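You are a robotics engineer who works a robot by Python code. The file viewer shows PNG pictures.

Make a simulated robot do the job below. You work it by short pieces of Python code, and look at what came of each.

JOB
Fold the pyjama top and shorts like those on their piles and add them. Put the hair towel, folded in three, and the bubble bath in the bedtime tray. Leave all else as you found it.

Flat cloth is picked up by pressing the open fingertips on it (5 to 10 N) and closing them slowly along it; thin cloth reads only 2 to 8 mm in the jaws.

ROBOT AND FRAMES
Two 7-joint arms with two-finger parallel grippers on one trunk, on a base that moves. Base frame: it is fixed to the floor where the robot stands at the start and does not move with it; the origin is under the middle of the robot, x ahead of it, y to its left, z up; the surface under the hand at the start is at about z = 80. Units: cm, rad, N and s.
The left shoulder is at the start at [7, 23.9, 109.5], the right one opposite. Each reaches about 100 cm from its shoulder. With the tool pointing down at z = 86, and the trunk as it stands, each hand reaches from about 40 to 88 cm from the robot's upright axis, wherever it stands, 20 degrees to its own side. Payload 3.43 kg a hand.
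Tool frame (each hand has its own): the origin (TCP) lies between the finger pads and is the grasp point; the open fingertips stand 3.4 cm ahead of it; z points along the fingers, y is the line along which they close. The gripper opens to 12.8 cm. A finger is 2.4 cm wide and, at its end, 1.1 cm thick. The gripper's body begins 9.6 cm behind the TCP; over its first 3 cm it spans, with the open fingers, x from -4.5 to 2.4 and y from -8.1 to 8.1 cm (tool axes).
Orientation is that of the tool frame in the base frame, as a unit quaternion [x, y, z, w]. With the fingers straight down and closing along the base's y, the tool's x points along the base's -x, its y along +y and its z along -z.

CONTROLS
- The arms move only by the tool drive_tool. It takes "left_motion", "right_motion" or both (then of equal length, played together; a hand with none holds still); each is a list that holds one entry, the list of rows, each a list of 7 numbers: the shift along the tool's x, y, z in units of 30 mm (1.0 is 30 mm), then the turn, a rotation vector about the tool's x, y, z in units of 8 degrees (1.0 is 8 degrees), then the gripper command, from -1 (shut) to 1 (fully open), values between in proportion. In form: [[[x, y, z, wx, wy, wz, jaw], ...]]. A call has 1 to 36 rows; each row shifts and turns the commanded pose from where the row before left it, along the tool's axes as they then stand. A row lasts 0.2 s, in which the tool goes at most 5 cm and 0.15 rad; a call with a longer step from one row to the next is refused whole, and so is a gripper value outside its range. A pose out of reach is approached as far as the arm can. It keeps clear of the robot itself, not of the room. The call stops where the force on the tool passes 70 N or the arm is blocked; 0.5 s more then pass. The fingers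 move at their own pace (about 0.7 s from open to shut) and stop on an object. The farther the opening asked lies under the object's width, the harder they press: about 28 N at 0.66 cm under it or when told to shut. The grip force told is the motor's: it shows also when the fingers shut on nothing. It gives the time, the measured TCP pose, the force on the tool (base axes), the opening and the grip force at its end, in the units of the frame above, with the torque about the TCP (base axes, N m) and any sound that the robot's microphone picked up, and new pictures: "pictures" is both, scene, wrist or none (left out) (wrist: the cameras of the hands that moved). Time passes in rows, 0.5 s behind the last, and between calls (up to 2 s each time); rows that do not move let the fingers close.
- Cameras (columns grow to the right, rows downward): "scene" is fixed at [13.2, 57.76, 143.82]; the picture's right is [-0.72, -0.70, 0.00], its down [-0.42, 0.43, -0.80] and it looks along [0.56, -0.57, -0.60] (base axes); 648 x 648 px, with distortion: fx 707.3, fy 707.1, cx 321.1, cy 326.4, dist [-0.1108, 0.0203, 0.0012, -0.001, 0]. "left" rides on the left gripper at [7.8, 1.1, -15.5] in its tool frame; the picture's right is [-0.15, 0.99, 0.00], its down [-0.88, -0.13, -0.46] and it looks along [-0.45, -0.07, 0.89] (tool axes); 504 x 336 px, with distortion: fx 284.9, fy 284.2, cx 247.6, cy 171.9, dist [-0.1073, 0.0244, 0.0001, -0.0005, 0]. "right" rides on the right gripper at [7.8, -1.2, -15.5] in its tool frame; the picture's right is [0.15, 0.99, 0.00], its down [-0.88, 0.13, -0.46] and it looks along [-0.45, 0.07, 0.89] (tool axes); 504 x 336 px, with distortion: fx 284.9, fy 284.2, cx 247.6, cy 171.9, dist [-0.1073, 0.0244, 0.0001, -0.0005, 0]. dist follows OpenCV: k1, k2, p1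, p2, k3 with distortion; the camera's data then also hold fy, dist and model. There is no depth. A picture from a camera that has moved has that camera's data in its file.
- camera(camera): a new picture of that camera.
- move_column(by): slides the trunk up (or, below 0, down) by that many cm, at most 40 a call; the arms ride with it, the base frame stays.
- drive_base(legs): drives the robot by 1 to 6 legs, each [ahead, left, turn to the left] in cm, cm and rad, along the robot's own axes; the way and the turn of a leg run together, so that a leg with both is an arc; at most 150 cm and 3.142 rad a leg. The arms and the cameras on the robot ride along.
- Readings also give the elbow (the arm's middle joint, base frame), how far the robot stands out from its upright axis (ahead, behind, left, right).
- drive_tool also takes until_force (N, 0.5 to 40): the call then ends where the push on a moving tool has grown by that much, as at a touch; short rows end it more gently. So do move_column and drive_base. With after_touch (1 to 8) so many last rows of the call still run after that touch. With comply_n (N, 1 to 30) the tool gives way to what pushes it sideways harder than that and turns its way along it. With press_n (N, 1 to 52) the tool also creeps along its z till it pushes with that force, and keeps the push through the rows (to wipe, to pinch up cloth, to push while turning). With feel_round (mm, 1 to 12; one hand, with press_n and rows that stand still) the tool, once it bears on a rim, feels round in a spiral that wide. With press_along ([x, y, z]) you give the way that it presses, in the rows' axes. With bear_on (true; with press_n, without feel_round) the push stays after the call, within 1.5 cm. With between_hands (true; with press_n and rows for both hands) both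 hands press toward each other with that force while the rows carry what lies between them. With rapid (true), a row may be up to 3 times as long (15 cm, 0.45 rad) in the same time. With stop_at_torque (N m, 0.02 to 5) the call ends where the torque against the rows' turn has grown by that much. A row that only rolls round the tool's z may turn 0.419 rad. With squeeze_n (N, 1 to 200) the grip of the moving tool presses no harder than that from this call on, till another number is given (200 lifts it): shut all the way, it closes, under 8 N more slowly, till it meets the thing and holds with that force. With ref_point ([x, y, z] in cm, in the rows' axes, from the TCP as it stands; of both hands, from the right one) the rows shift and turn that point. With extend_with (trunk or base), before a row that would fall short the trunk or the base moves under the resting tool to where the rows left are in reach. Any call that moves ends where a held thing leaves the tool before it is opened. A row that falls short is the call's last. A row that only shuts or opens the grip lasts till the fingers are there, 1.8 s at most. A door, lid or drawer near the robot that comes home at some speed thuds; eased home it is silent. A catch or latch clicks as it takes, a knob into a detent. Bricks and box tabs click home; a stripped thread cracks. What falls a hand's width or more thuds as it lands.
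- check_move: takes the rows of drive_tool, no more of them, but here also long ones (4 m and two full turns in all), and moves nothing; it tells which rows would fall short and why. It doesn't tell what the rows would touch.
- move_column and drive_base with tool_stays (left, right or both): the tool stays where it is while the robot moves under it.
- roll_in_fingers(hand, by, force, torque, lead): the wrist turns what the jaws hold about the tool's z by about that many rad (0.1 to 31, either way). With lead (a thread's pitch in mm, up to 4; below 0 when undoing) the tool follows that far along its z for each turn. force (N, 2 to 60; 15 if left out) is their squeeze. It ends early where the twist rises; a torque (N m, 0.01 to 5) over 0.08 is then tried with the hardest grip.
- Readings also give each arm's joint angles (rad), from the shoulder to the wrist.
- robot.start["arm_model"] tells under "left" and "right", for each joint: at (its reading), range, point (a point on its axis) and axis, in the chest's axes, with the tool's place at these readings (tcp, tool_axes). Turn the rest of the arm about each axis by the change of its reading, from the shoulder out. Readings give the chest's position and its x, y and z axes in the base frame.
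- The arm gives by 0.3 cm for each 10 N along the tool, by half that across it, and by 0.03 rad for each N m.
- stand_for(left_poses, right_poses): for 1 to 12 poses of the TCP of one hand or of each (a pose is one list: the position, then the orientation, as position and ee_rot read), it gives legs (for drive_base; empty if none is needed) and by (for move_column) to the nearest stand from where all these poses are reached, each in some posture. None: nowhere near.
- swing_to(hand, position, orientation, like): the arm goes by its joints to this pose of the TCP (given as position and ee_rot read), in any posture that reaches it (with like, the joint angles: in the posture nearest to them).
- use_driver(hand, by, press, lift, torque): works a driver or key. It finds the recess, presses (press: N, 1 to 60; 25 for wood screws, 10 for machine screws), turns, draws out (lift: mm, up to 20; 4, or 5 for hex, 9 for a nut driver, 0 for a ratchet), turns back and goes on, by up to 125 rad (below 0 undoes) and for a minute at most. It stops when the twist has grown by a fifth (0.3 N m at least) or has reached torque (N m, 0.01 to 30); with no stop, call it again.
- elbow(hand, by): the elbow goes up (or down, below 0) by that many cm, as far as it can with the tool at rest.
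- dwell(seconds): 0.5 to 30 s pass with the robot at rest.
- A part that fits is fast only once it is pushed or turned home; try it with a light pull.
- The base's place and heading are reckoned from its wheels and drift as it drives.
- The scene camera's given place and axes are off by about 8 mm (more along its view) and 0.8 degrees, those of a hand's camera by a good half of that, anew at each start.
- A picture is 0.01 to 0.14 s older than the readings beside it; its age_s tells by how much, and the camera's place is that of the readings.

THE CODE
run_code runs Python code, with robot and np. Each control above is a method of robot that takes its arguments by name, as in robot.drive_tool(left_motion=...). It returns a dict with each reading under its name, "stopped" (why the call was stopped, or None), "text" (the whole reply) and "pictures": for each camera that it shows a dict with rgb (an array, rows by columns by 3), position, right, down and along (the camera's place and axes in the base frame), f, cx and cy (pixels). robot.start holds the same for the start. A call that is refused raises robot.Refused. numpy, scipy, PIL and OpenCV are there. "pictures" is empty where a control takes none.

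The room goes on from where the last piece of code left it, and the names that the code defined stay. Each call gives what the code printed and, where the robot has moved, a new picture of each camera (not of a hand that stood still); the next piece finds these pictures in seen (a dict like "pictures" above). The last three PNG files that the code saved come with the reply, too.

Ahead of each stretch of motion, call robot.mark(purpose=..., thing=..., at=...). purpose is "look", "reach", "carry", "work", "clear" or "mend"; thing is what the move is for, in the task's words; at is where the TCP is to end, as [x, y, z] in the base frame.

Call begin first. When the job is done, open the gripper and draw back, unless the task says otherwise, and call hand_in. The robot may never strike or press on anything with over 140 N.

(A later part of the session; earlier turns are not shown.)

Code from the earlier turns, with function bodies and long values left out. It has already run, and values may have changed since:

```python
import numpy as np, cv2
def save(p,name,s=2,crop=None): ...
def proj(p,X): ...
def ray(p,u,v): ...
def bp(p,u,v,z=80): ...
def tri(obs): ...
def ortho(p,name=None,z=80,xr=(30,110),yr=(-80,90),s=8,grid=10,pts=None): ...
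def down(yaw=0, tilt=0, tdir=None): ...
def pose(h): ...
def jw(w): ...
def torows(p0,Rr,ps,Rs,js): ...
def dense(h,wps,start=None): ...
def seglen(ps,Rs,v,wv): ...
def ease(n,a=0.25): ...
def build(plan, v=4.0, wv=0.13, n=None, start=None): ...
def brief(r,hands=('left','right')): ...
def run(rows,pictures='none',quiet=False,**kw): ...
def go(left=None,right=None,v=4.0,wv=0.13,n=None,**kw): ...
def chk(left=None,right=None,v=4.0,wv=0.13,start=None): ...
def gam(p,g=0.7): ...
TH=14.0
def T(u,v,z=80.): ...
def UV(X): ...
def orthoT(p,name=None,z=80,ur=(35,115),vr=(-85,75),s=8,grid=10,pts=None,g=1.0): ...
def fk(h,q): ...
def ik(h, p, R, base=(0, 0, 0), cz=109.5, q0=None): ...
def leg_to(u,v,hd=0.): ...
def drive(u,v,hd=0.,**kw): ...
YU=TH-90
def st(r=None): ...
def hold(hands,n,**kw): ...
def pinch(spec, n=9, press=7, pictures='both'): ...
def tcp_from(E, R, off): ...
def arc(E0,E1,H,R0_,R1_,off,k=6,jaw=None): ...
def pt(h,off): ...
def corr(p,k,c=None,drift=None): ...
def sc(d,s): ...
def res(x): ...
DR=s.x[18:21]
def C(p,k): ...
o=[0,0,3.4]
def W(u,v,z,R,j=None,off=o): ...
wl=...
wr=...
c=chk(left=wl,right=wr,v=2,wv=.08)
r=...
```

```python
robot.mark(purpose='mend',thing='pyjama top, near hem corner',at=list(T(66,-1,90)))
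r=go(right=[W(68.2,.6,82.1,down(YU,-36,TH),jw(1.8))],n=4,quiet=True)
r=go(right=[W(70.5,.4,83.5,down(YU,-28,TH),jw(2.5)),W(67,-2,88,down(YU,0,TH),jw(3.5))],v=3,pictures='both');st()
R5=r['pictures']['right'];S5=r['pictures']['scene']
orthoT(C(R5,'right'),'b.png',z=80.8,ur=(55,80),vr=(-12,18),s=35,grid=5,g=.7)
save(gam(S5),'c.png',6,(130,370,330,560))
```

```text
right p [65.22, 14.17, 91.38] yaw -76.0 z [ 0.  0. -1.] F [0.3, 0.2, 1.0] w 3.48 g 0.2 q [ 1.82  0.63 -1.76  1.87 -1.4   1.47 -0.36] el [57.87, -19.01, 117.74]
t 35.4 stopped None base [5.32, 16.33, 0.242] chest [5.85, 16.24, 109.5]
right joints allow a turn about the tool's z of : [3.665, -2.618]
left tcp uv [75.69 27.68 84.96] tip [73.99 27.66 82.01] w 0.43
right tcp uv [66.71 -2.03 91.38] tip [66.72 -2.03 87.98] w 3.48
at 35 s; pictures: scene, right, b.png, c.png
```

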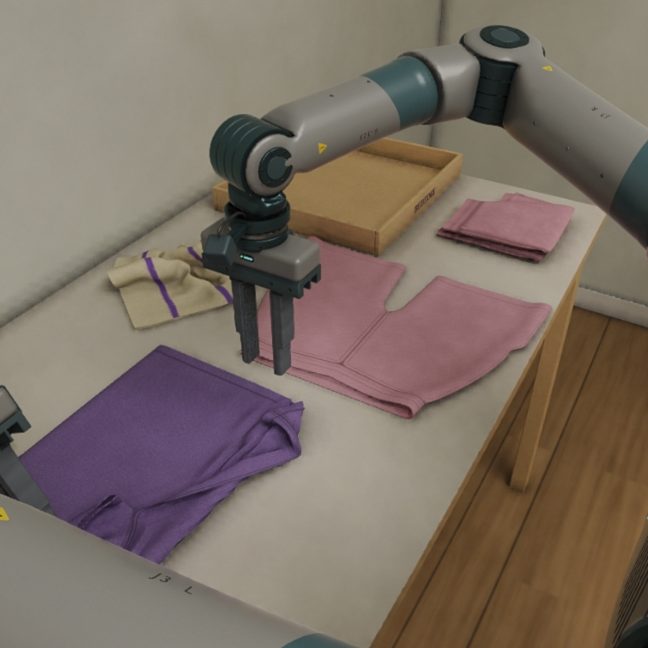

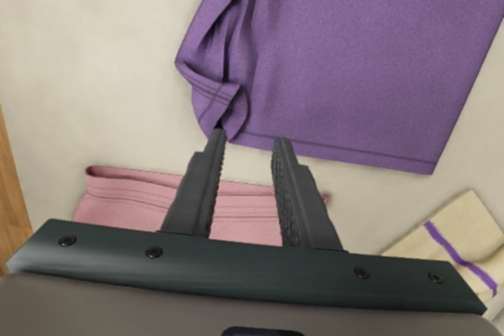

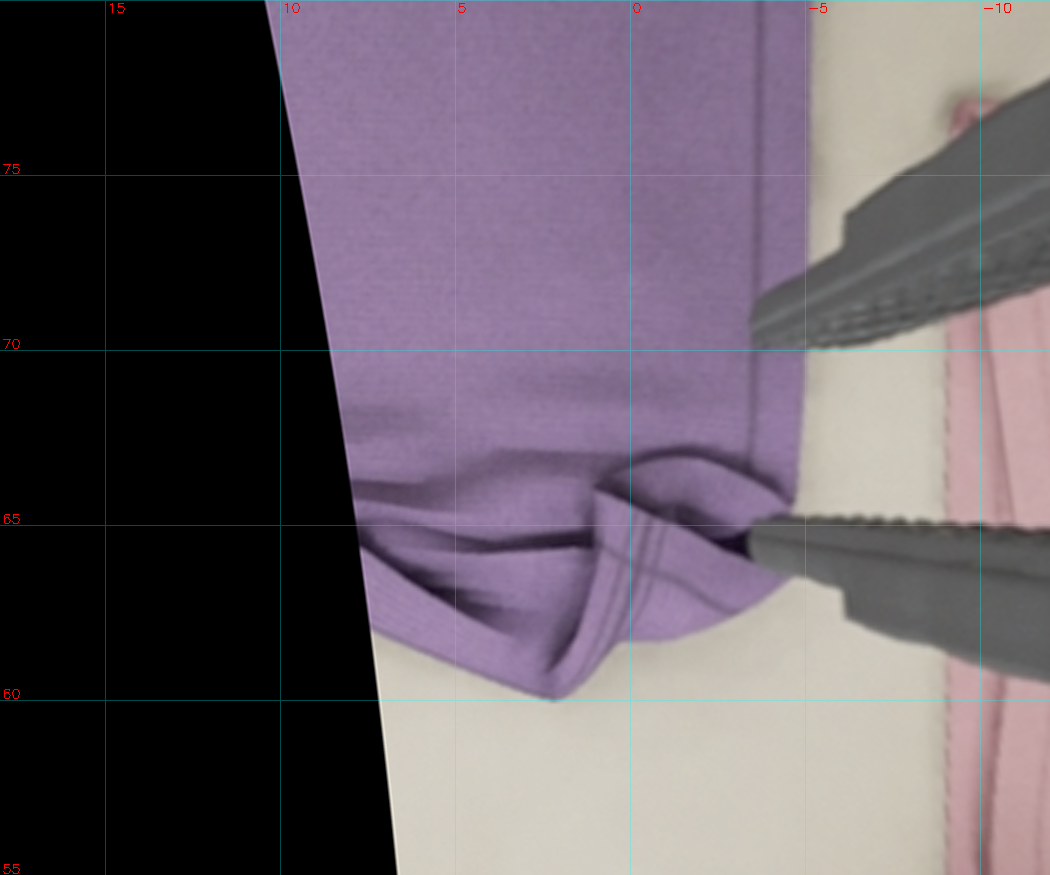

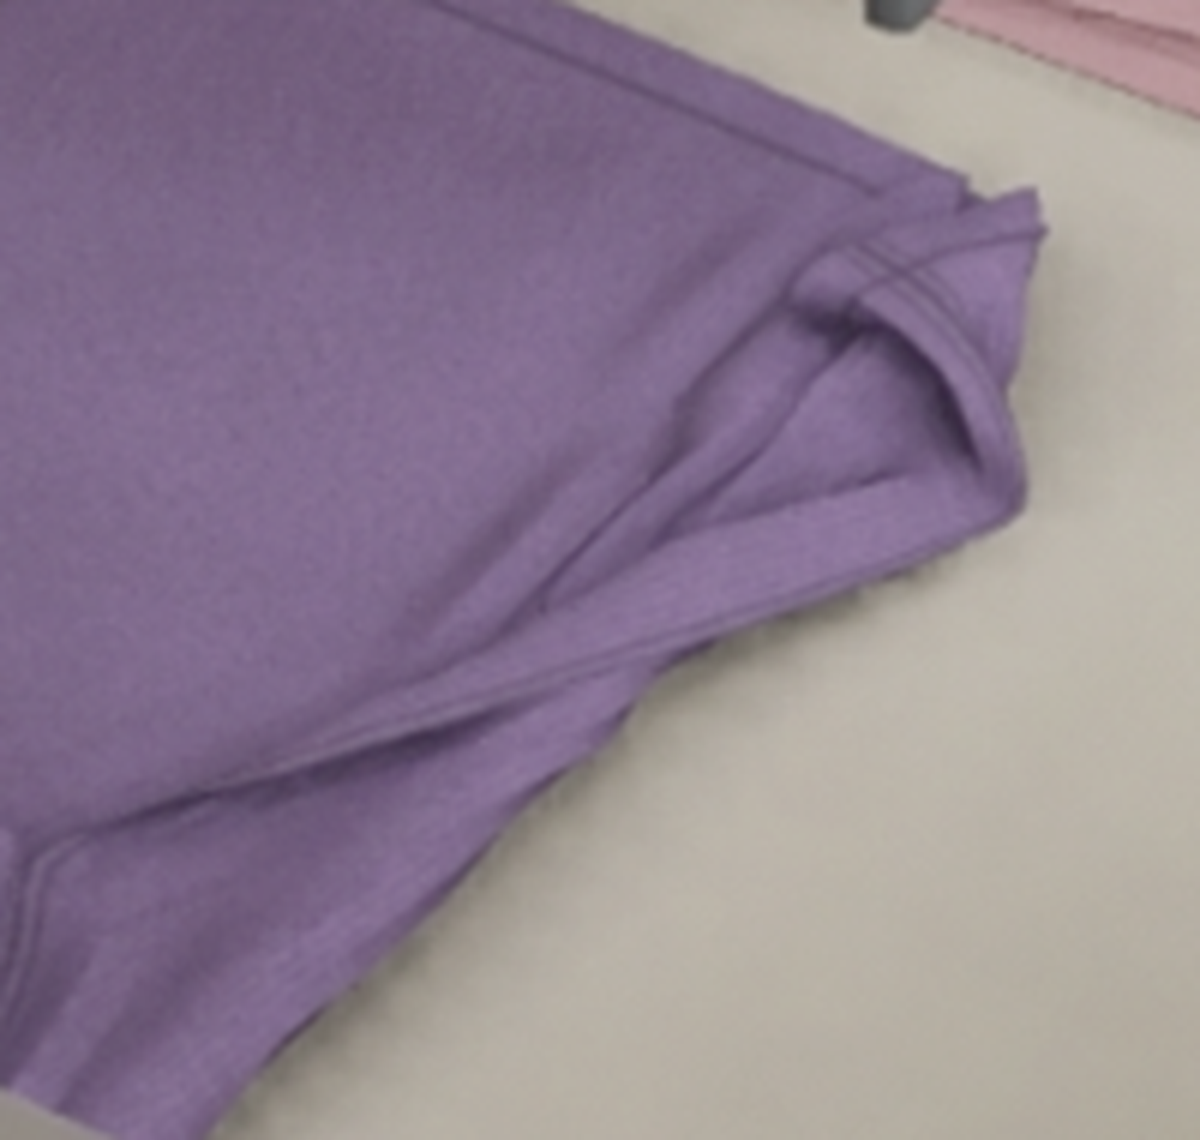

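```python
Rc=corr(R5,'right',drift=DR);Sc=C(S5,'scene')
def opx(p,x,y,z,ur,vr,s): return proj(p,T(ur[1]-y/s,vr[1]-x/s,z))
def rp(x,y): return opx(C(R5,'right'),x,y,80.8,(55,80),(-12,18),35)
def sp(x,y): return (130+(x+.5)/6-.5,370+(y+.5)/6-.5)
for n_,a,b in [('seam/hem',(657,514),(855,243)),('cross',(645,562),(905,272)),('tip',(596,487),(790,290)),('kink',(553,698),(1027,497)),('hemline',(737,612),(1046,231)),('stitch end',(597,545),(860,300))]:
    X,e=tri([(Rc,*rp(*a)),(Sc,*sp(*b))]);print(n_,UV(X),np.round(e[0],2))
save(gam(R5,.6),'a.png',9,(160,30,280,160))
```

```text
seam/hem [65.18 -0.66 82.47] 0.18
cross [63.85 -0.38 82.49] 0.11
tip [65.88  0.84 82.  ] 0.12
kink [59.67  1.76 80.05] 0.1
hemline [62.34 -3.12 82.03] 0.06
stitch end [64.25  0.83 82.47] 0.02
at 35 s; pictures: a.png
```

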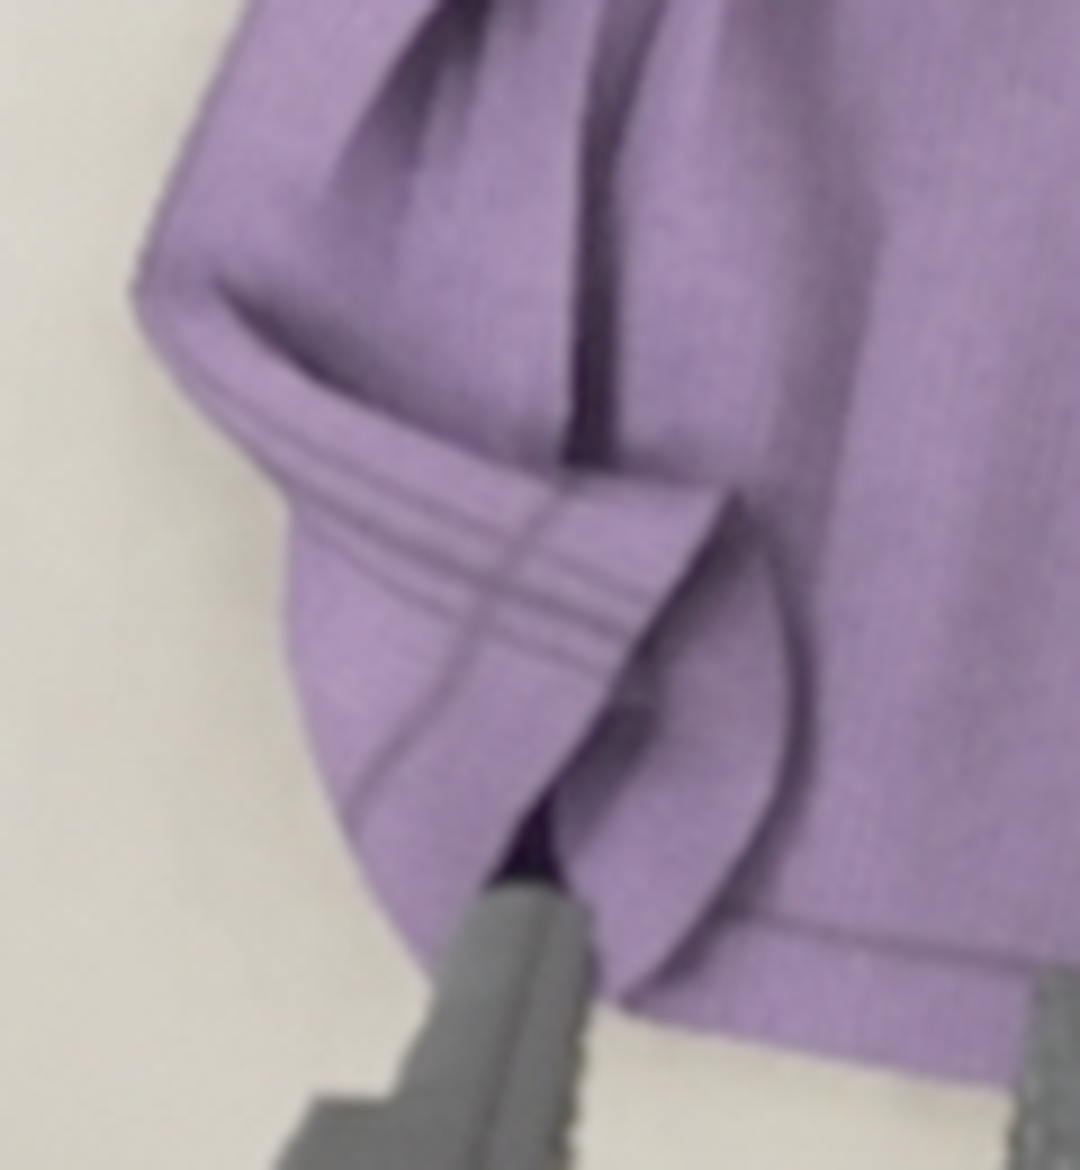

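```python
robot.mark(purpose='mend',thing='pyjama top, near hem corner',at=list(T(65,-0.4,84.7)))
Rg=down(TH-15)
r=go(right=[W(65,-0.4,85,down(TH-20),jw(4.8)),W(65,-0.4,81.3,Rg,jw(4.8))],wv=0.14,pictures='both');st()
save(gam(r['pictures']['right']),'a.png',5,(140,50,380,250));save(gam(r['pictures']['scene']),'c.png',6,(180,330,380,520))
```

```text
right p [63.49, 15.33, 84.6] yaw -0.9 z [-0.01  0.   -1.  ] F [-0.6, 0.5, 0.9] w 4.78 g 0.1 q [ 1.68  0.61 -1.75  1.92 -1.52  1.43 -1.58] el [58.84, -17.99, 112.83]
t 38.5 stopped None base [5.32, 16.33, 0.242] chest [5.85, 16.24, 109.46]
right joints allow a turn about the tool's z of : [4.538, -1.396]
left tcp uv [75.69 27.68 84.97] tip [73.99 27.66 82.02] w 0.43
right tcp uv [65.31 -0.48 84.6 ] tip [65.29 -0.48 81.2 ] w 4.78
at 38 s; pictures: scene, right, a.png, c.png
```

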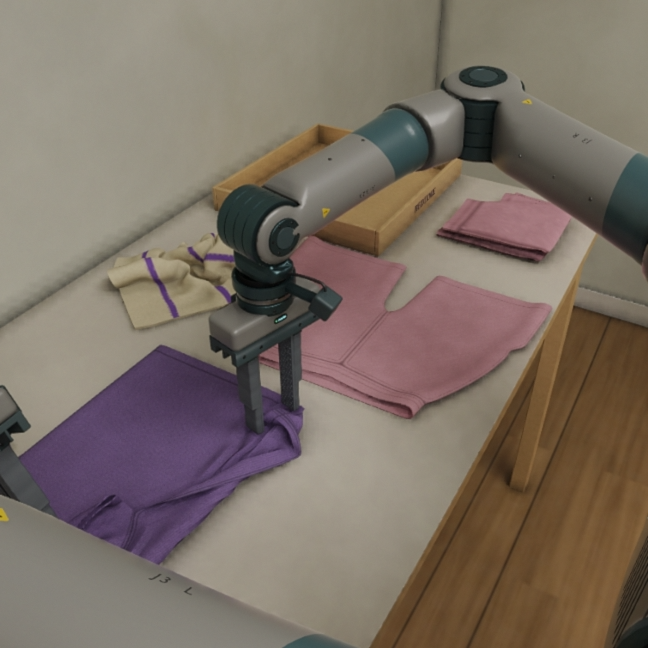

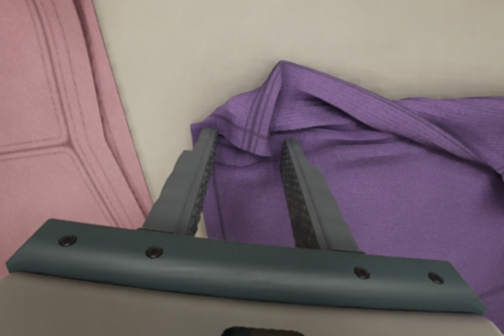

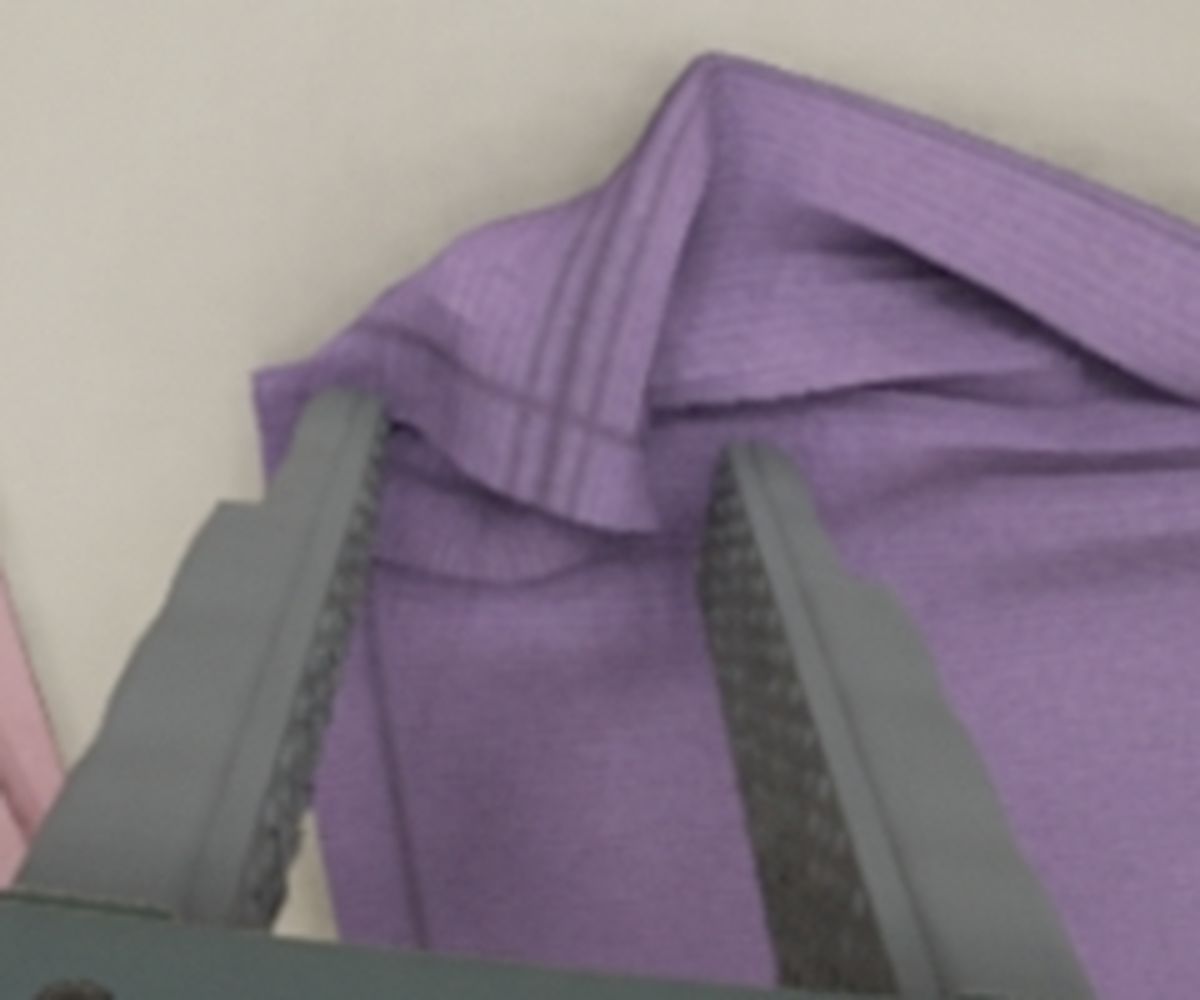

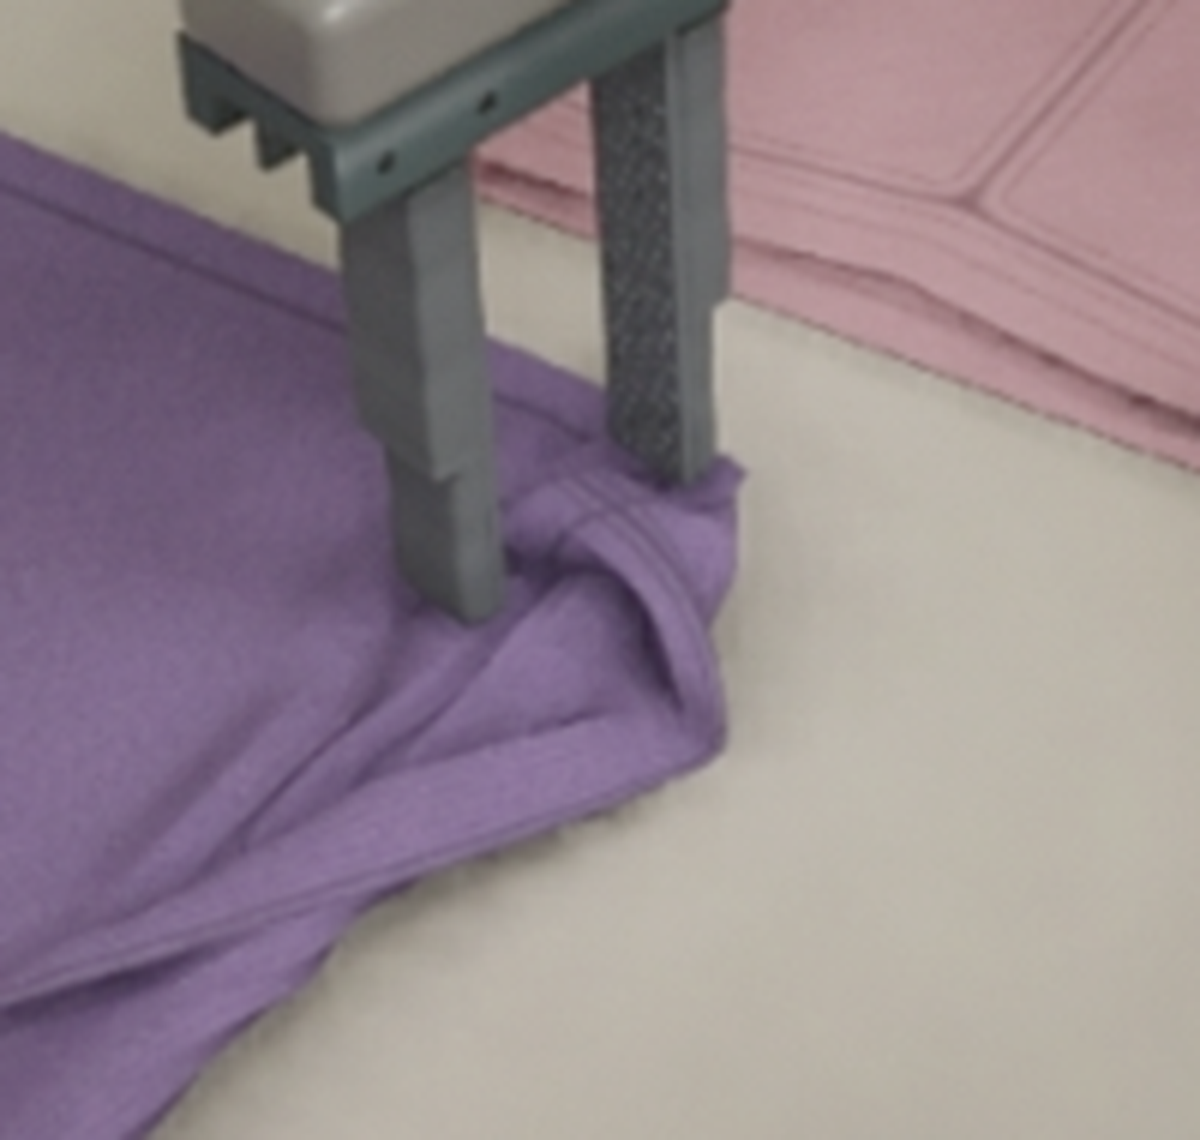

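```python
r=go(right=[W(64.8,-0.2,81.15,Rg,-1)],n=7,quiet=True);r=hold(['right'],2)
if r['right_width']>0.15:
    robot.mark(purpose='work',thing='pyjama top, fold near side',at=list(T(70.8,-4,85)))
    r=go(right=[W(66,-1.5,83.3,down(TH-35)),W(69,-3.4,83.8,down(TH-65)),W(70.8,-4.0,81.9,down(YU,-12,TH))],v=1.5,wv=.11,pictures='both');st()
    orthoT(C(r['pictures']['right'],'right'),'b.png',z=80.8,ur=(55,80),vr=(-12,18),s=35,grid=5,g=.7)
    save(gam(r['pictures']['scene']),'c.png',4,(60,320,340,580))
```

```text
right p [62.89, 15.51, 84.53] yaw -1.1 z [ 0.    0.01 -1.  ] F [0.2, -0.4, 1.3] w 0.42 g 28.1 q [ 1.68  0.61 -1.75  1.95 -1.54  1.43 -1.55] el [58.84, -17.99, 112.83]
t 41.3 stopped None base [5.32, 16.33, 0.242] chest [5.84, 16.24, 109.46]
left_mean force : [-0.73, -2.75, 0.17]
right_mean force : [0.6, -0.11, 0.79]
right joints allow a turn about the tool's z of : [4.538, -1.396]
right p [69.65, 13.62, 85.06] yaw -75.2 z [-0.22 -0.06 -0.97] F [-15.8, 2.5, -4.4] w 0.41 g 28.7 q [ 1.67  0.54 -1.77  1.53 -1.3   1.57 -0.63] el [59.48, -15.39, 112.88]
t 44.7 stopped None base [5.32, 16.32, 0.242] chest [5.71, 16.21, 109.46]
right joints allow a turn about the tool's z of : [3.84, -2.269]
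left tcp uv [75.73 27.66 84.92] tip [74.04 27.64 81.97] w 0.44
right tcp uv [70.88 -3.63 85.06] tip [70.11 -3.66 81.75] w 0.41
at 45 s; pictures: scene, right, b.png, c.png
```

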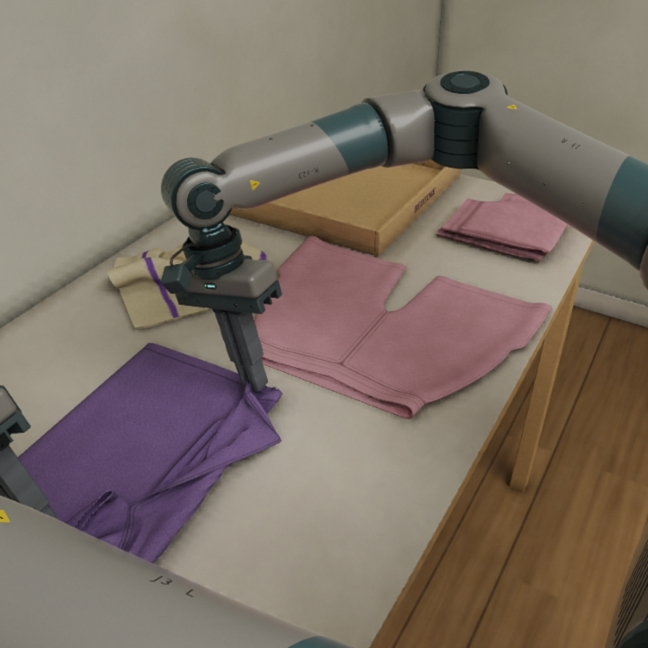

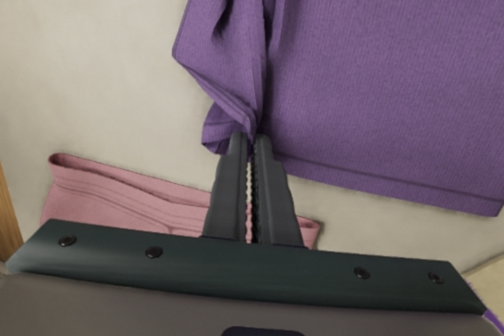

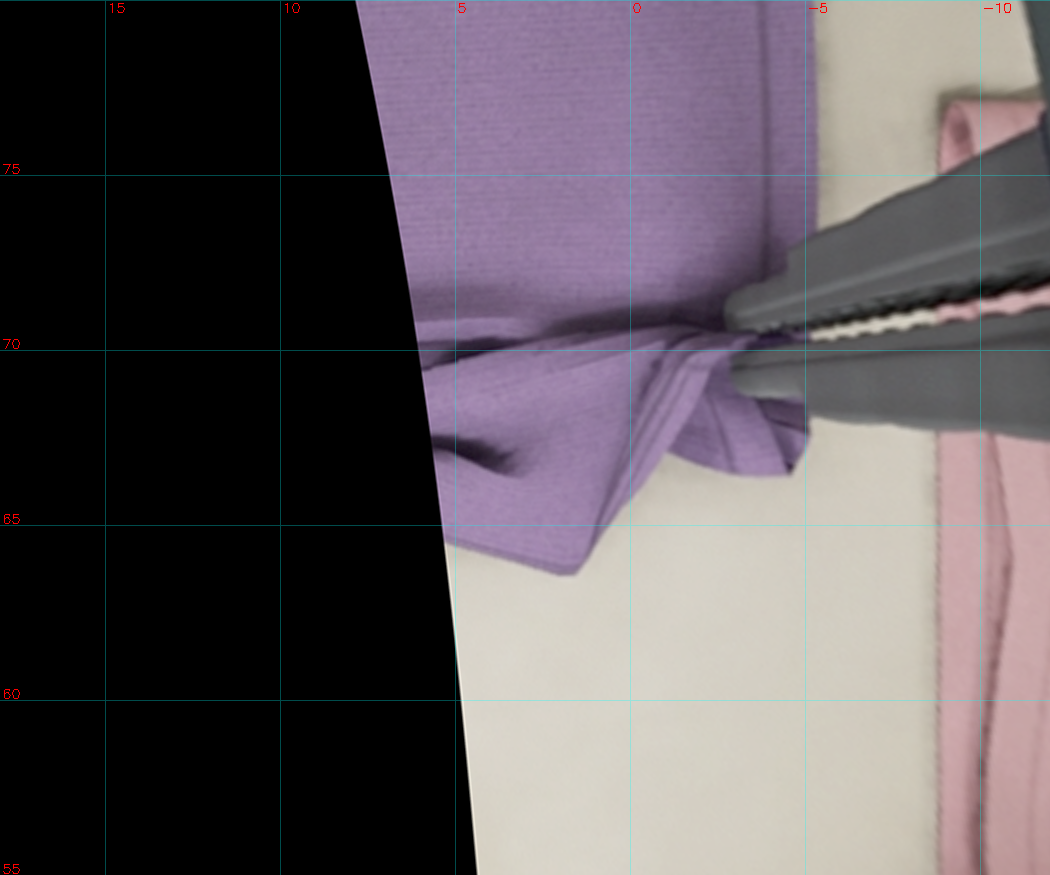

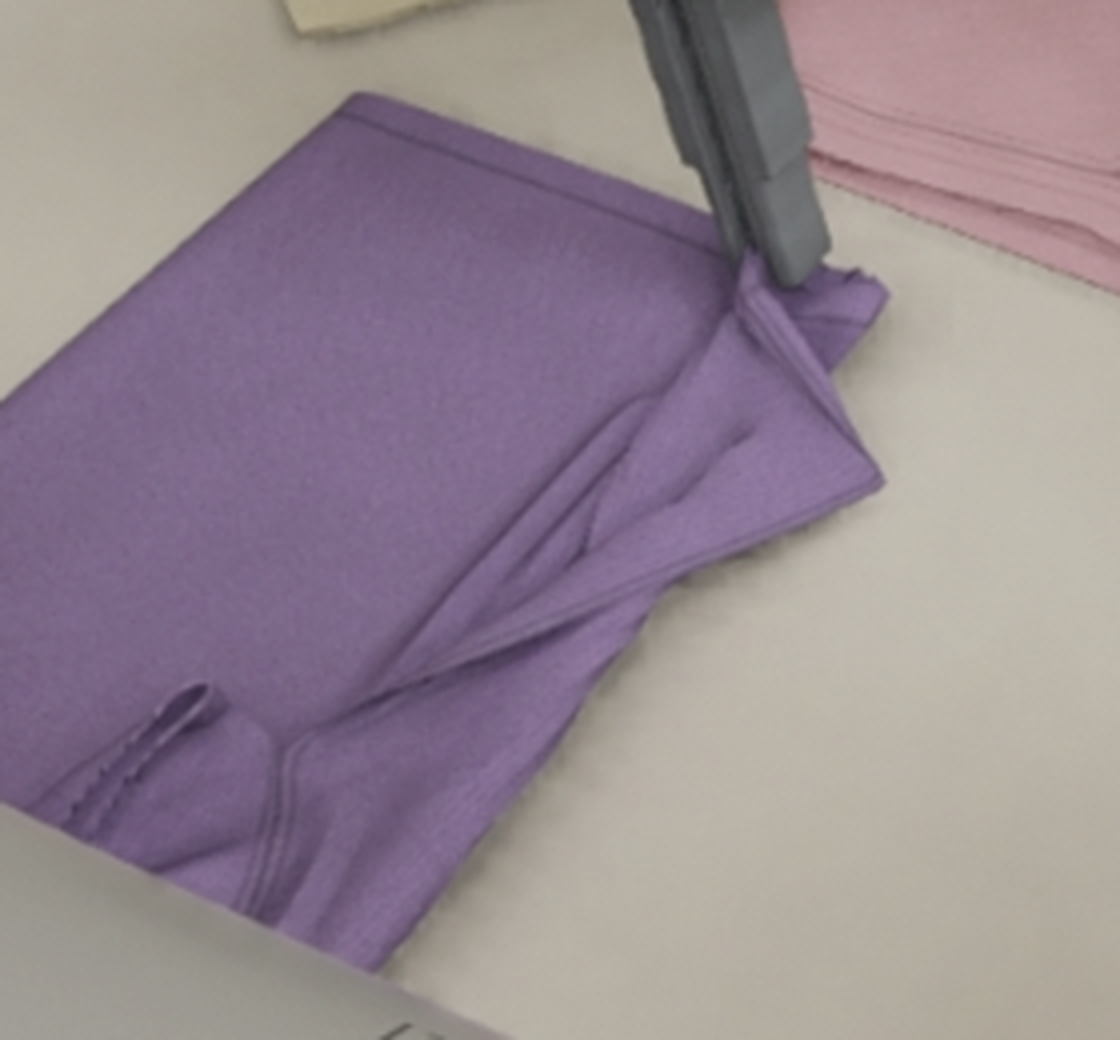

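```python
robot.mark(purpose='mend',thing='pyjama top, caught side seam',at=list(T(64,0.5,92)))
r=go(right=[W(67.5,-2,84.5,down(YU,-6,TH)),W(64.3,0.3,87,down(YU))],v=1.8,wv=.11);st()
r=go(right=[W(64.0,0.3,91,down(YU))],n=8,until_force=14,pictures='both');st()
save(gam(r['pictures']['right']),'a.png',5,(140,20,380,220))
save(gam(r['pictures']['scene']),'c.png',4,(60,300,340,560))
```

```text
right p [62.92, 15.63, 90.22] yaw -76.9 z [ 0.01 -0.01 -1.  ] F [-2.2, -1.4, -7.0] w 0.35 g 28.3 q [ 1.8   0.6  -1.75  1.94 -1.43  1.46 -0.24] el [58.11, -17.83, 117.45]
t 46.8 stopped None base [5.32, 16.32, 0.242] chest [5.9, 16.22, 109.41]
right joints allow a turn about the tool's z of : [3.316, -2.618]
left tcp uv [75.7  27.5  84.91] tip [74.01 27.48 81.96] w 0.44
right tcp uv [ 6.483e+01 -6.000e-02  9.022e+01] tip [64.87 -0.09 86.82] w 0.35
right p [62.23, 15.6, 91.8] yaw -75.9 z [ 0.   -0.01 -1.  ] F [-1.6, 0.2, -10.0] w 0.35 g 28.0 q [ 1.82  0.6  -1.73  1.94 -1.39  1.49 -0.26] el [58.22, -17.77, 118.01]
t 48.8 stopped stopped in row 6 (right hand): the force on the tool changed by as much as was asked; the commanded pose now lies on the row's line, as far along as the tool got base [5.32, 16.33, 0.242] chest [5.92, 16.23, 109.44]
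right joints allow a turn about the tool's z of : [3.316, -2.618]
stopped in row 6 (right hand) : the force on the tool changed by as much as was asked; the commanded pose now lies on the row's line, as far along as the tool got
left tcp uv [75.69 27.52 84.94] tip [74.   27.5  81.99] w 0.45
right tcp uv [6.416e+01 8.000e-02 9.180e+01] tip [6.416e+01 5.000e-02 8.840e+01] w 0.35
at 49 s; pictures: scene, right, a.png, c.png
```

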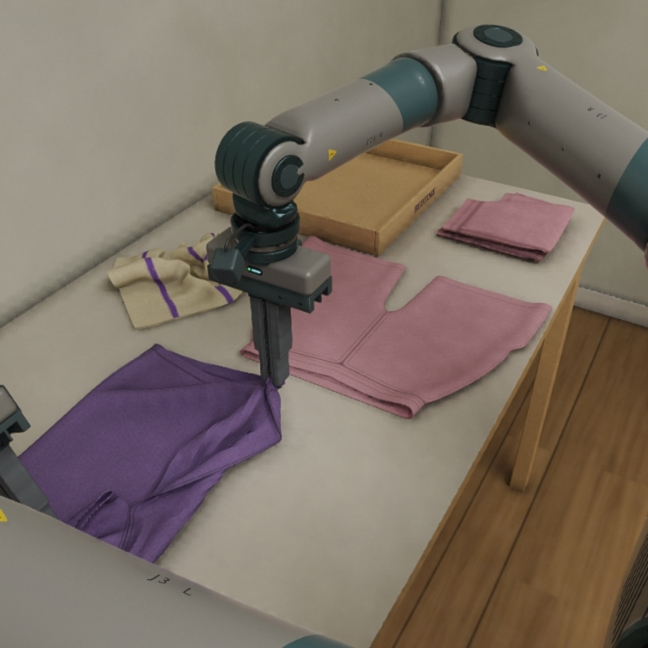

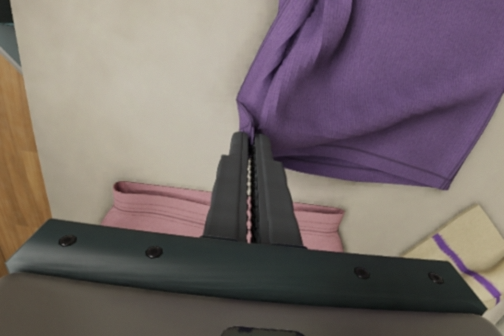

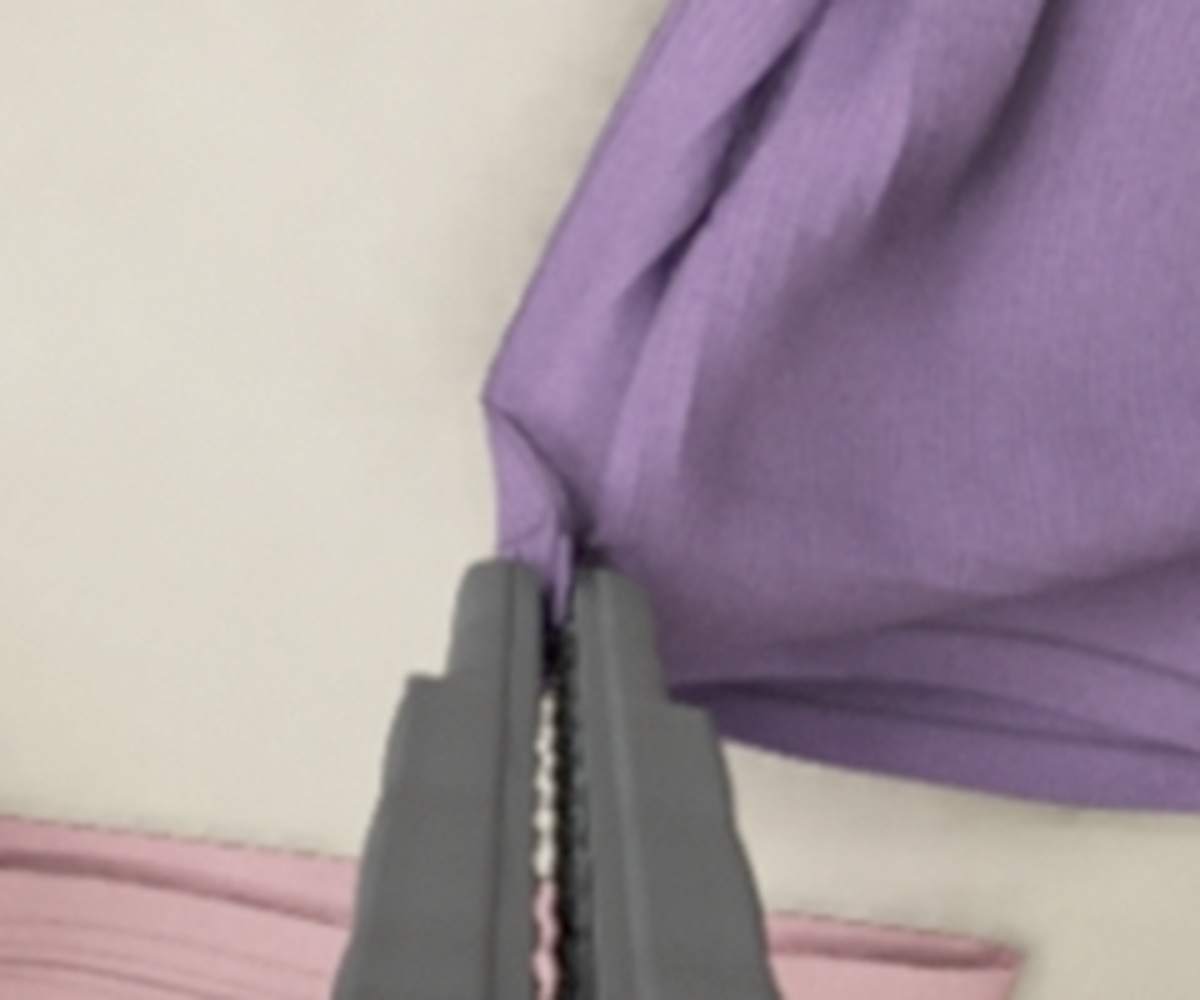

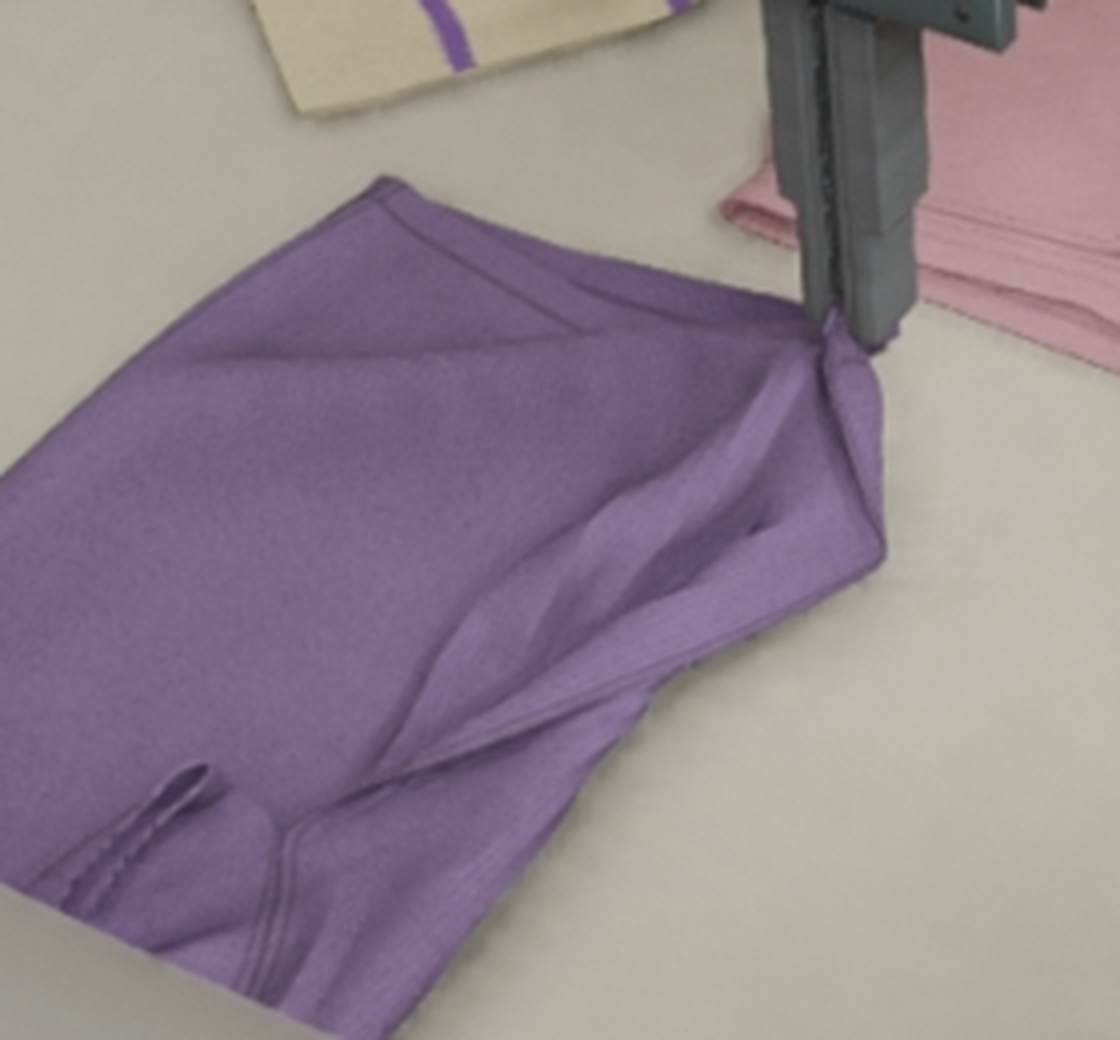

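```python
for i in range(3):
    r=run({'right':[[0,0,-0.1,0,0,0,-1]]*3+[[0,0,0,0,0,0,-1]]*1},quiet=True)
    print(UV(pt('right',o)),r['right_contact_force'],r['right_width'],r['right_finger_force'],r['stopped'])
    if r['stopped'] or abs(r['right_contact_force'][2])<3 or abs(r['right_contact_force'][2])>30: break
a=robot.camera(camera='right');b=robot.camera(camera='scene')
save(gam(a['pictures']['right']),'a.png',5,(140,20,380,220))
save(gam(b['pictures']['scene']),'c.png',4,(60,300,340,560))
```

```text
[64.15  0.13 88.91] [-2.8, -0.7, -17.4] 0.35 27.9 None
[ 6.412e+01 -3.000e-02  8.987e+01] [-2.7, 0.7, -17.4] 0.27 27.8 None
[6.411e+01 7.000e-02 9.072e+01] [-1.9, 0.6, -16.6] 0.27 28.3 None
at 52 s; pictures: scene, right, a.png, c.png
```

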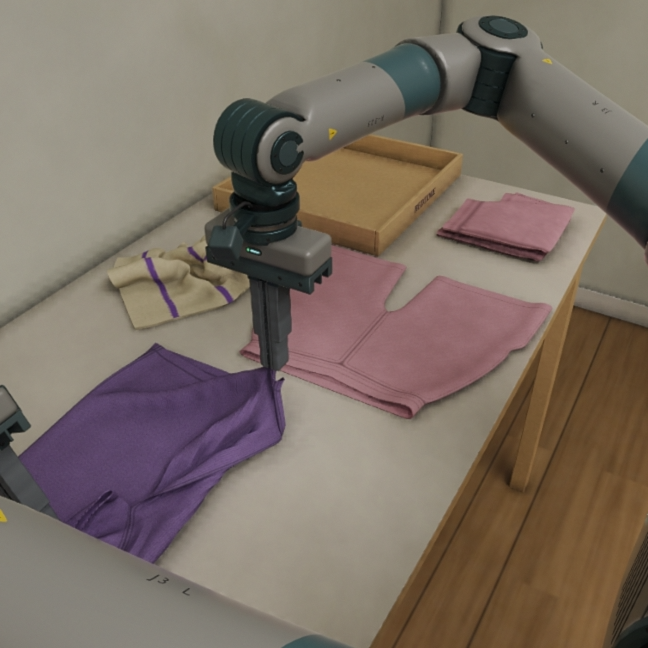

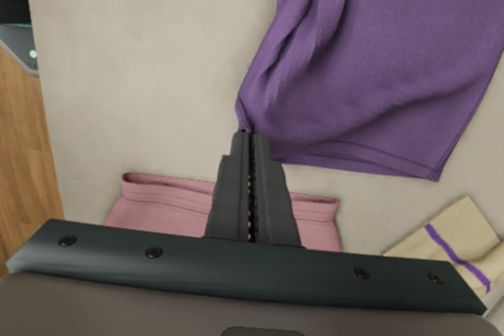

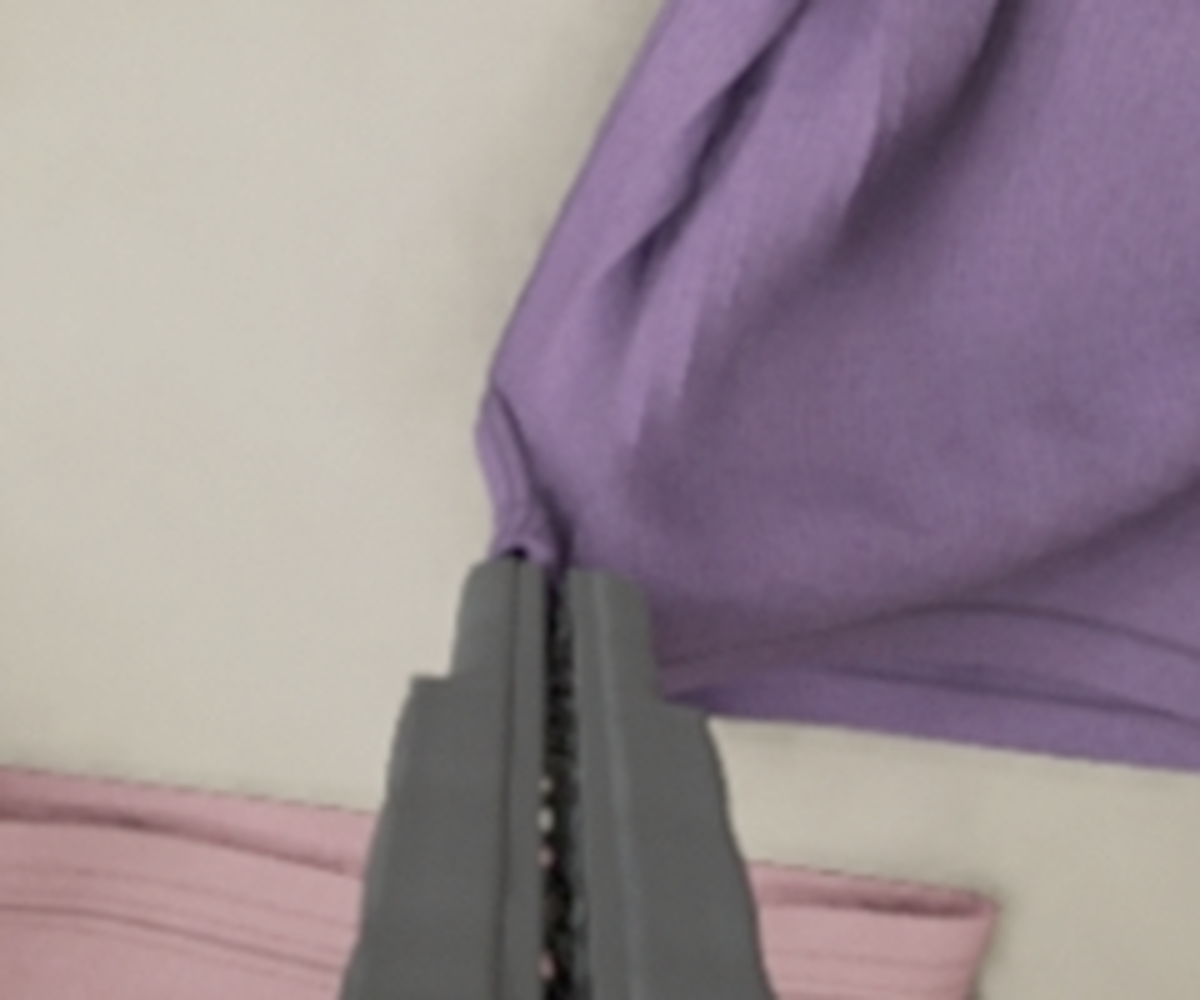

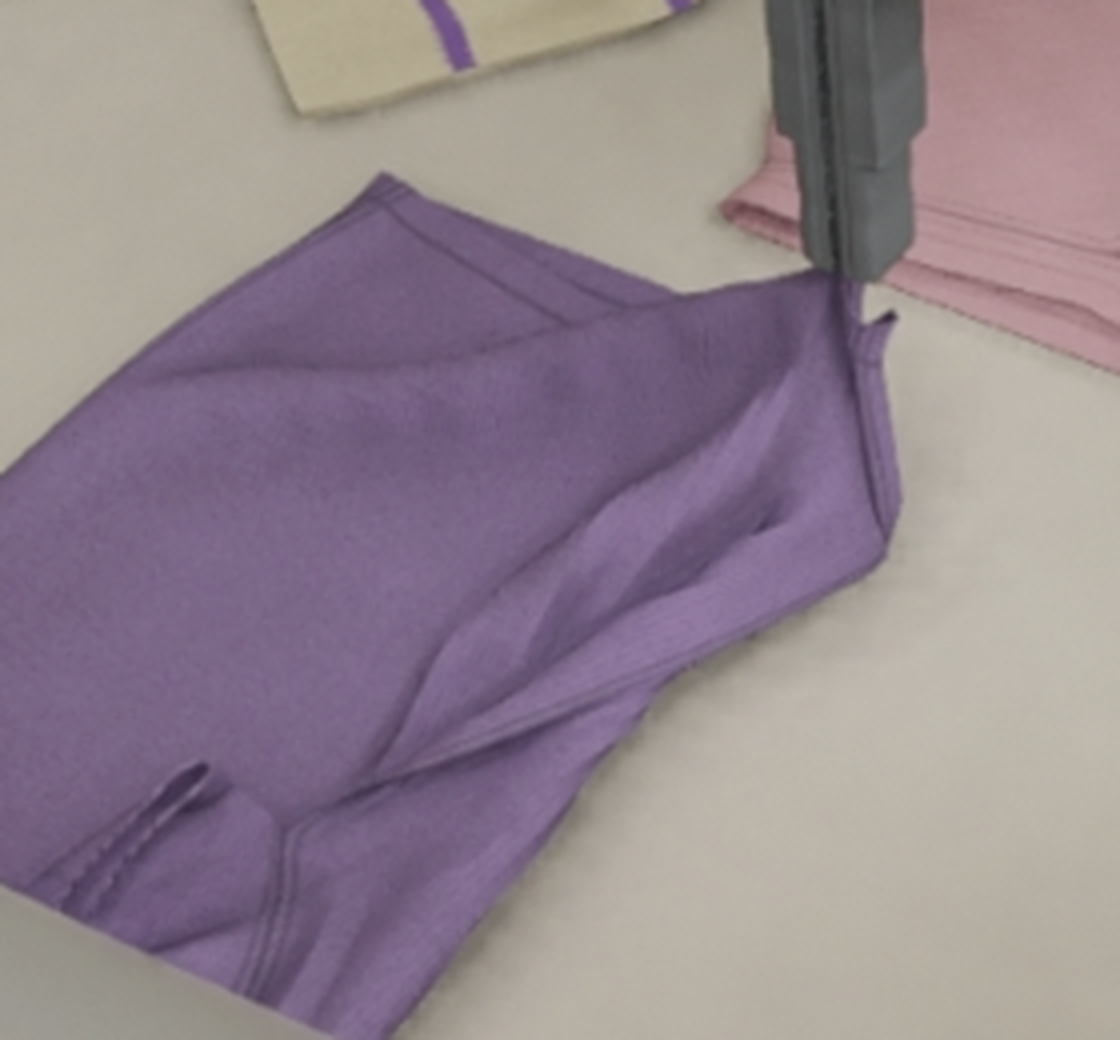

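```python
np.set_printoptions(suppress=True,precision=2)
robot.mark(purpose='mend',thing='pyjama top, caught side seam',at=list(T(47,0,86)))
wl=[W(71,27.6,86,down(YU,-22,TH)),W(65,27.6,89,down(YU,-12,TH)),W(59,27.6,87.5,down(YU,-5,TH)),W(55,27.6,84,down(YU))]
wr=[W(62,0.2,89.3,down(YU)),W(58,0.5,86.5,down(YU)),W(55.5,0.8,83.5,down(YU)),W(54,1,82,down(YU))]
r=go(left=wl,right=wr,v=2.2);st()
if not r['stopped']:
    r=go(right=[W(48,1,81.8,down(YU))],left=[W(53,27.6,82.5,down(YU))],v=0.9,pictures='both');st()
orthoT(C(seen['scene'] if not r['pictures'] else r['pictures']['scene'],'scene'),'b.png',z=80.3,ur=(35,100),vr=(-20,40),s=15,grid=5,g=.7)
```

```text
left p [46.58, 40.38, 87.31] yaw -76.4 z [ 0.  0. -1.] F [0.1, -0.8, 0.7] w 0.43 g 5.7 q [ 2.01  0.57 -2.05  2.25  1.72 -1.17 -0.01] el [35.04, 69.49, 123.84]
right p [52.43, 14.02, 86.0] yaw -76.0 z [ 0.02  0.   -1.  ] F [3.8, 0.5, 0.1] w 0.27 g 27.4 q [ 1.76  0.62 -1.78  2.28 -1.54  1.4   0.06] el [58.36, -18.52, 115.5]
t 55.8 stopped None base [5.33, 16.33, 0.242] chest [5.87, 16.23, 109.22]
left joints allow a turn about the tool's z of : [2.967, -3.142]
right joints allow a turn about the tool's z of : [2.967, -2.967]
left tcp uv [54.97 27.91 87.31] tip [54.97 27.91 83.91] w 0.43
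right tcp uv [54.26  0.92 86.  ] tip [54.32  0.91 82.6 ] w 0.27
left p [44.64, 39.63, 85.82] yaw -75.9 z [-0. -0. -1.] F [-0.8, -0.9, -0.7] w 0.43 g 5.4 q [ 1.98  0.56 -2.06  2.31  1.66 -1.15  0.08] el [35.8, 69.18, 123.36]
right p [46.67, 12.89, 85.11] yaw -76.4 z [ 0.01  0.01 -1.  ] F [16.0, 4.1, -0.9] w 0.27 g 27.7 q [ 1.75  0.61 -1.78  2.45 -1.59  1.39  0.26] el [58.61, -18.13, 114.89]
t 58.7 stopped None base [5.32, 16.33, 0.242] chest [5.98, 16.23, 109.34]
left joints allow a turn about the tool's z of : [2.967, -2.967]
right joints allow a turn about the tool's z of : [2.618, -3.142]
left tcp uv [52.9  27.65 85.82] tip [52.89 27.65 82.42] w 0.43
right tcp uv [48.4   1.22 85.11] tip [48.46  1.23 81.71] w 0.27
at 59 s; pictures: scene, right, left, b.png
```

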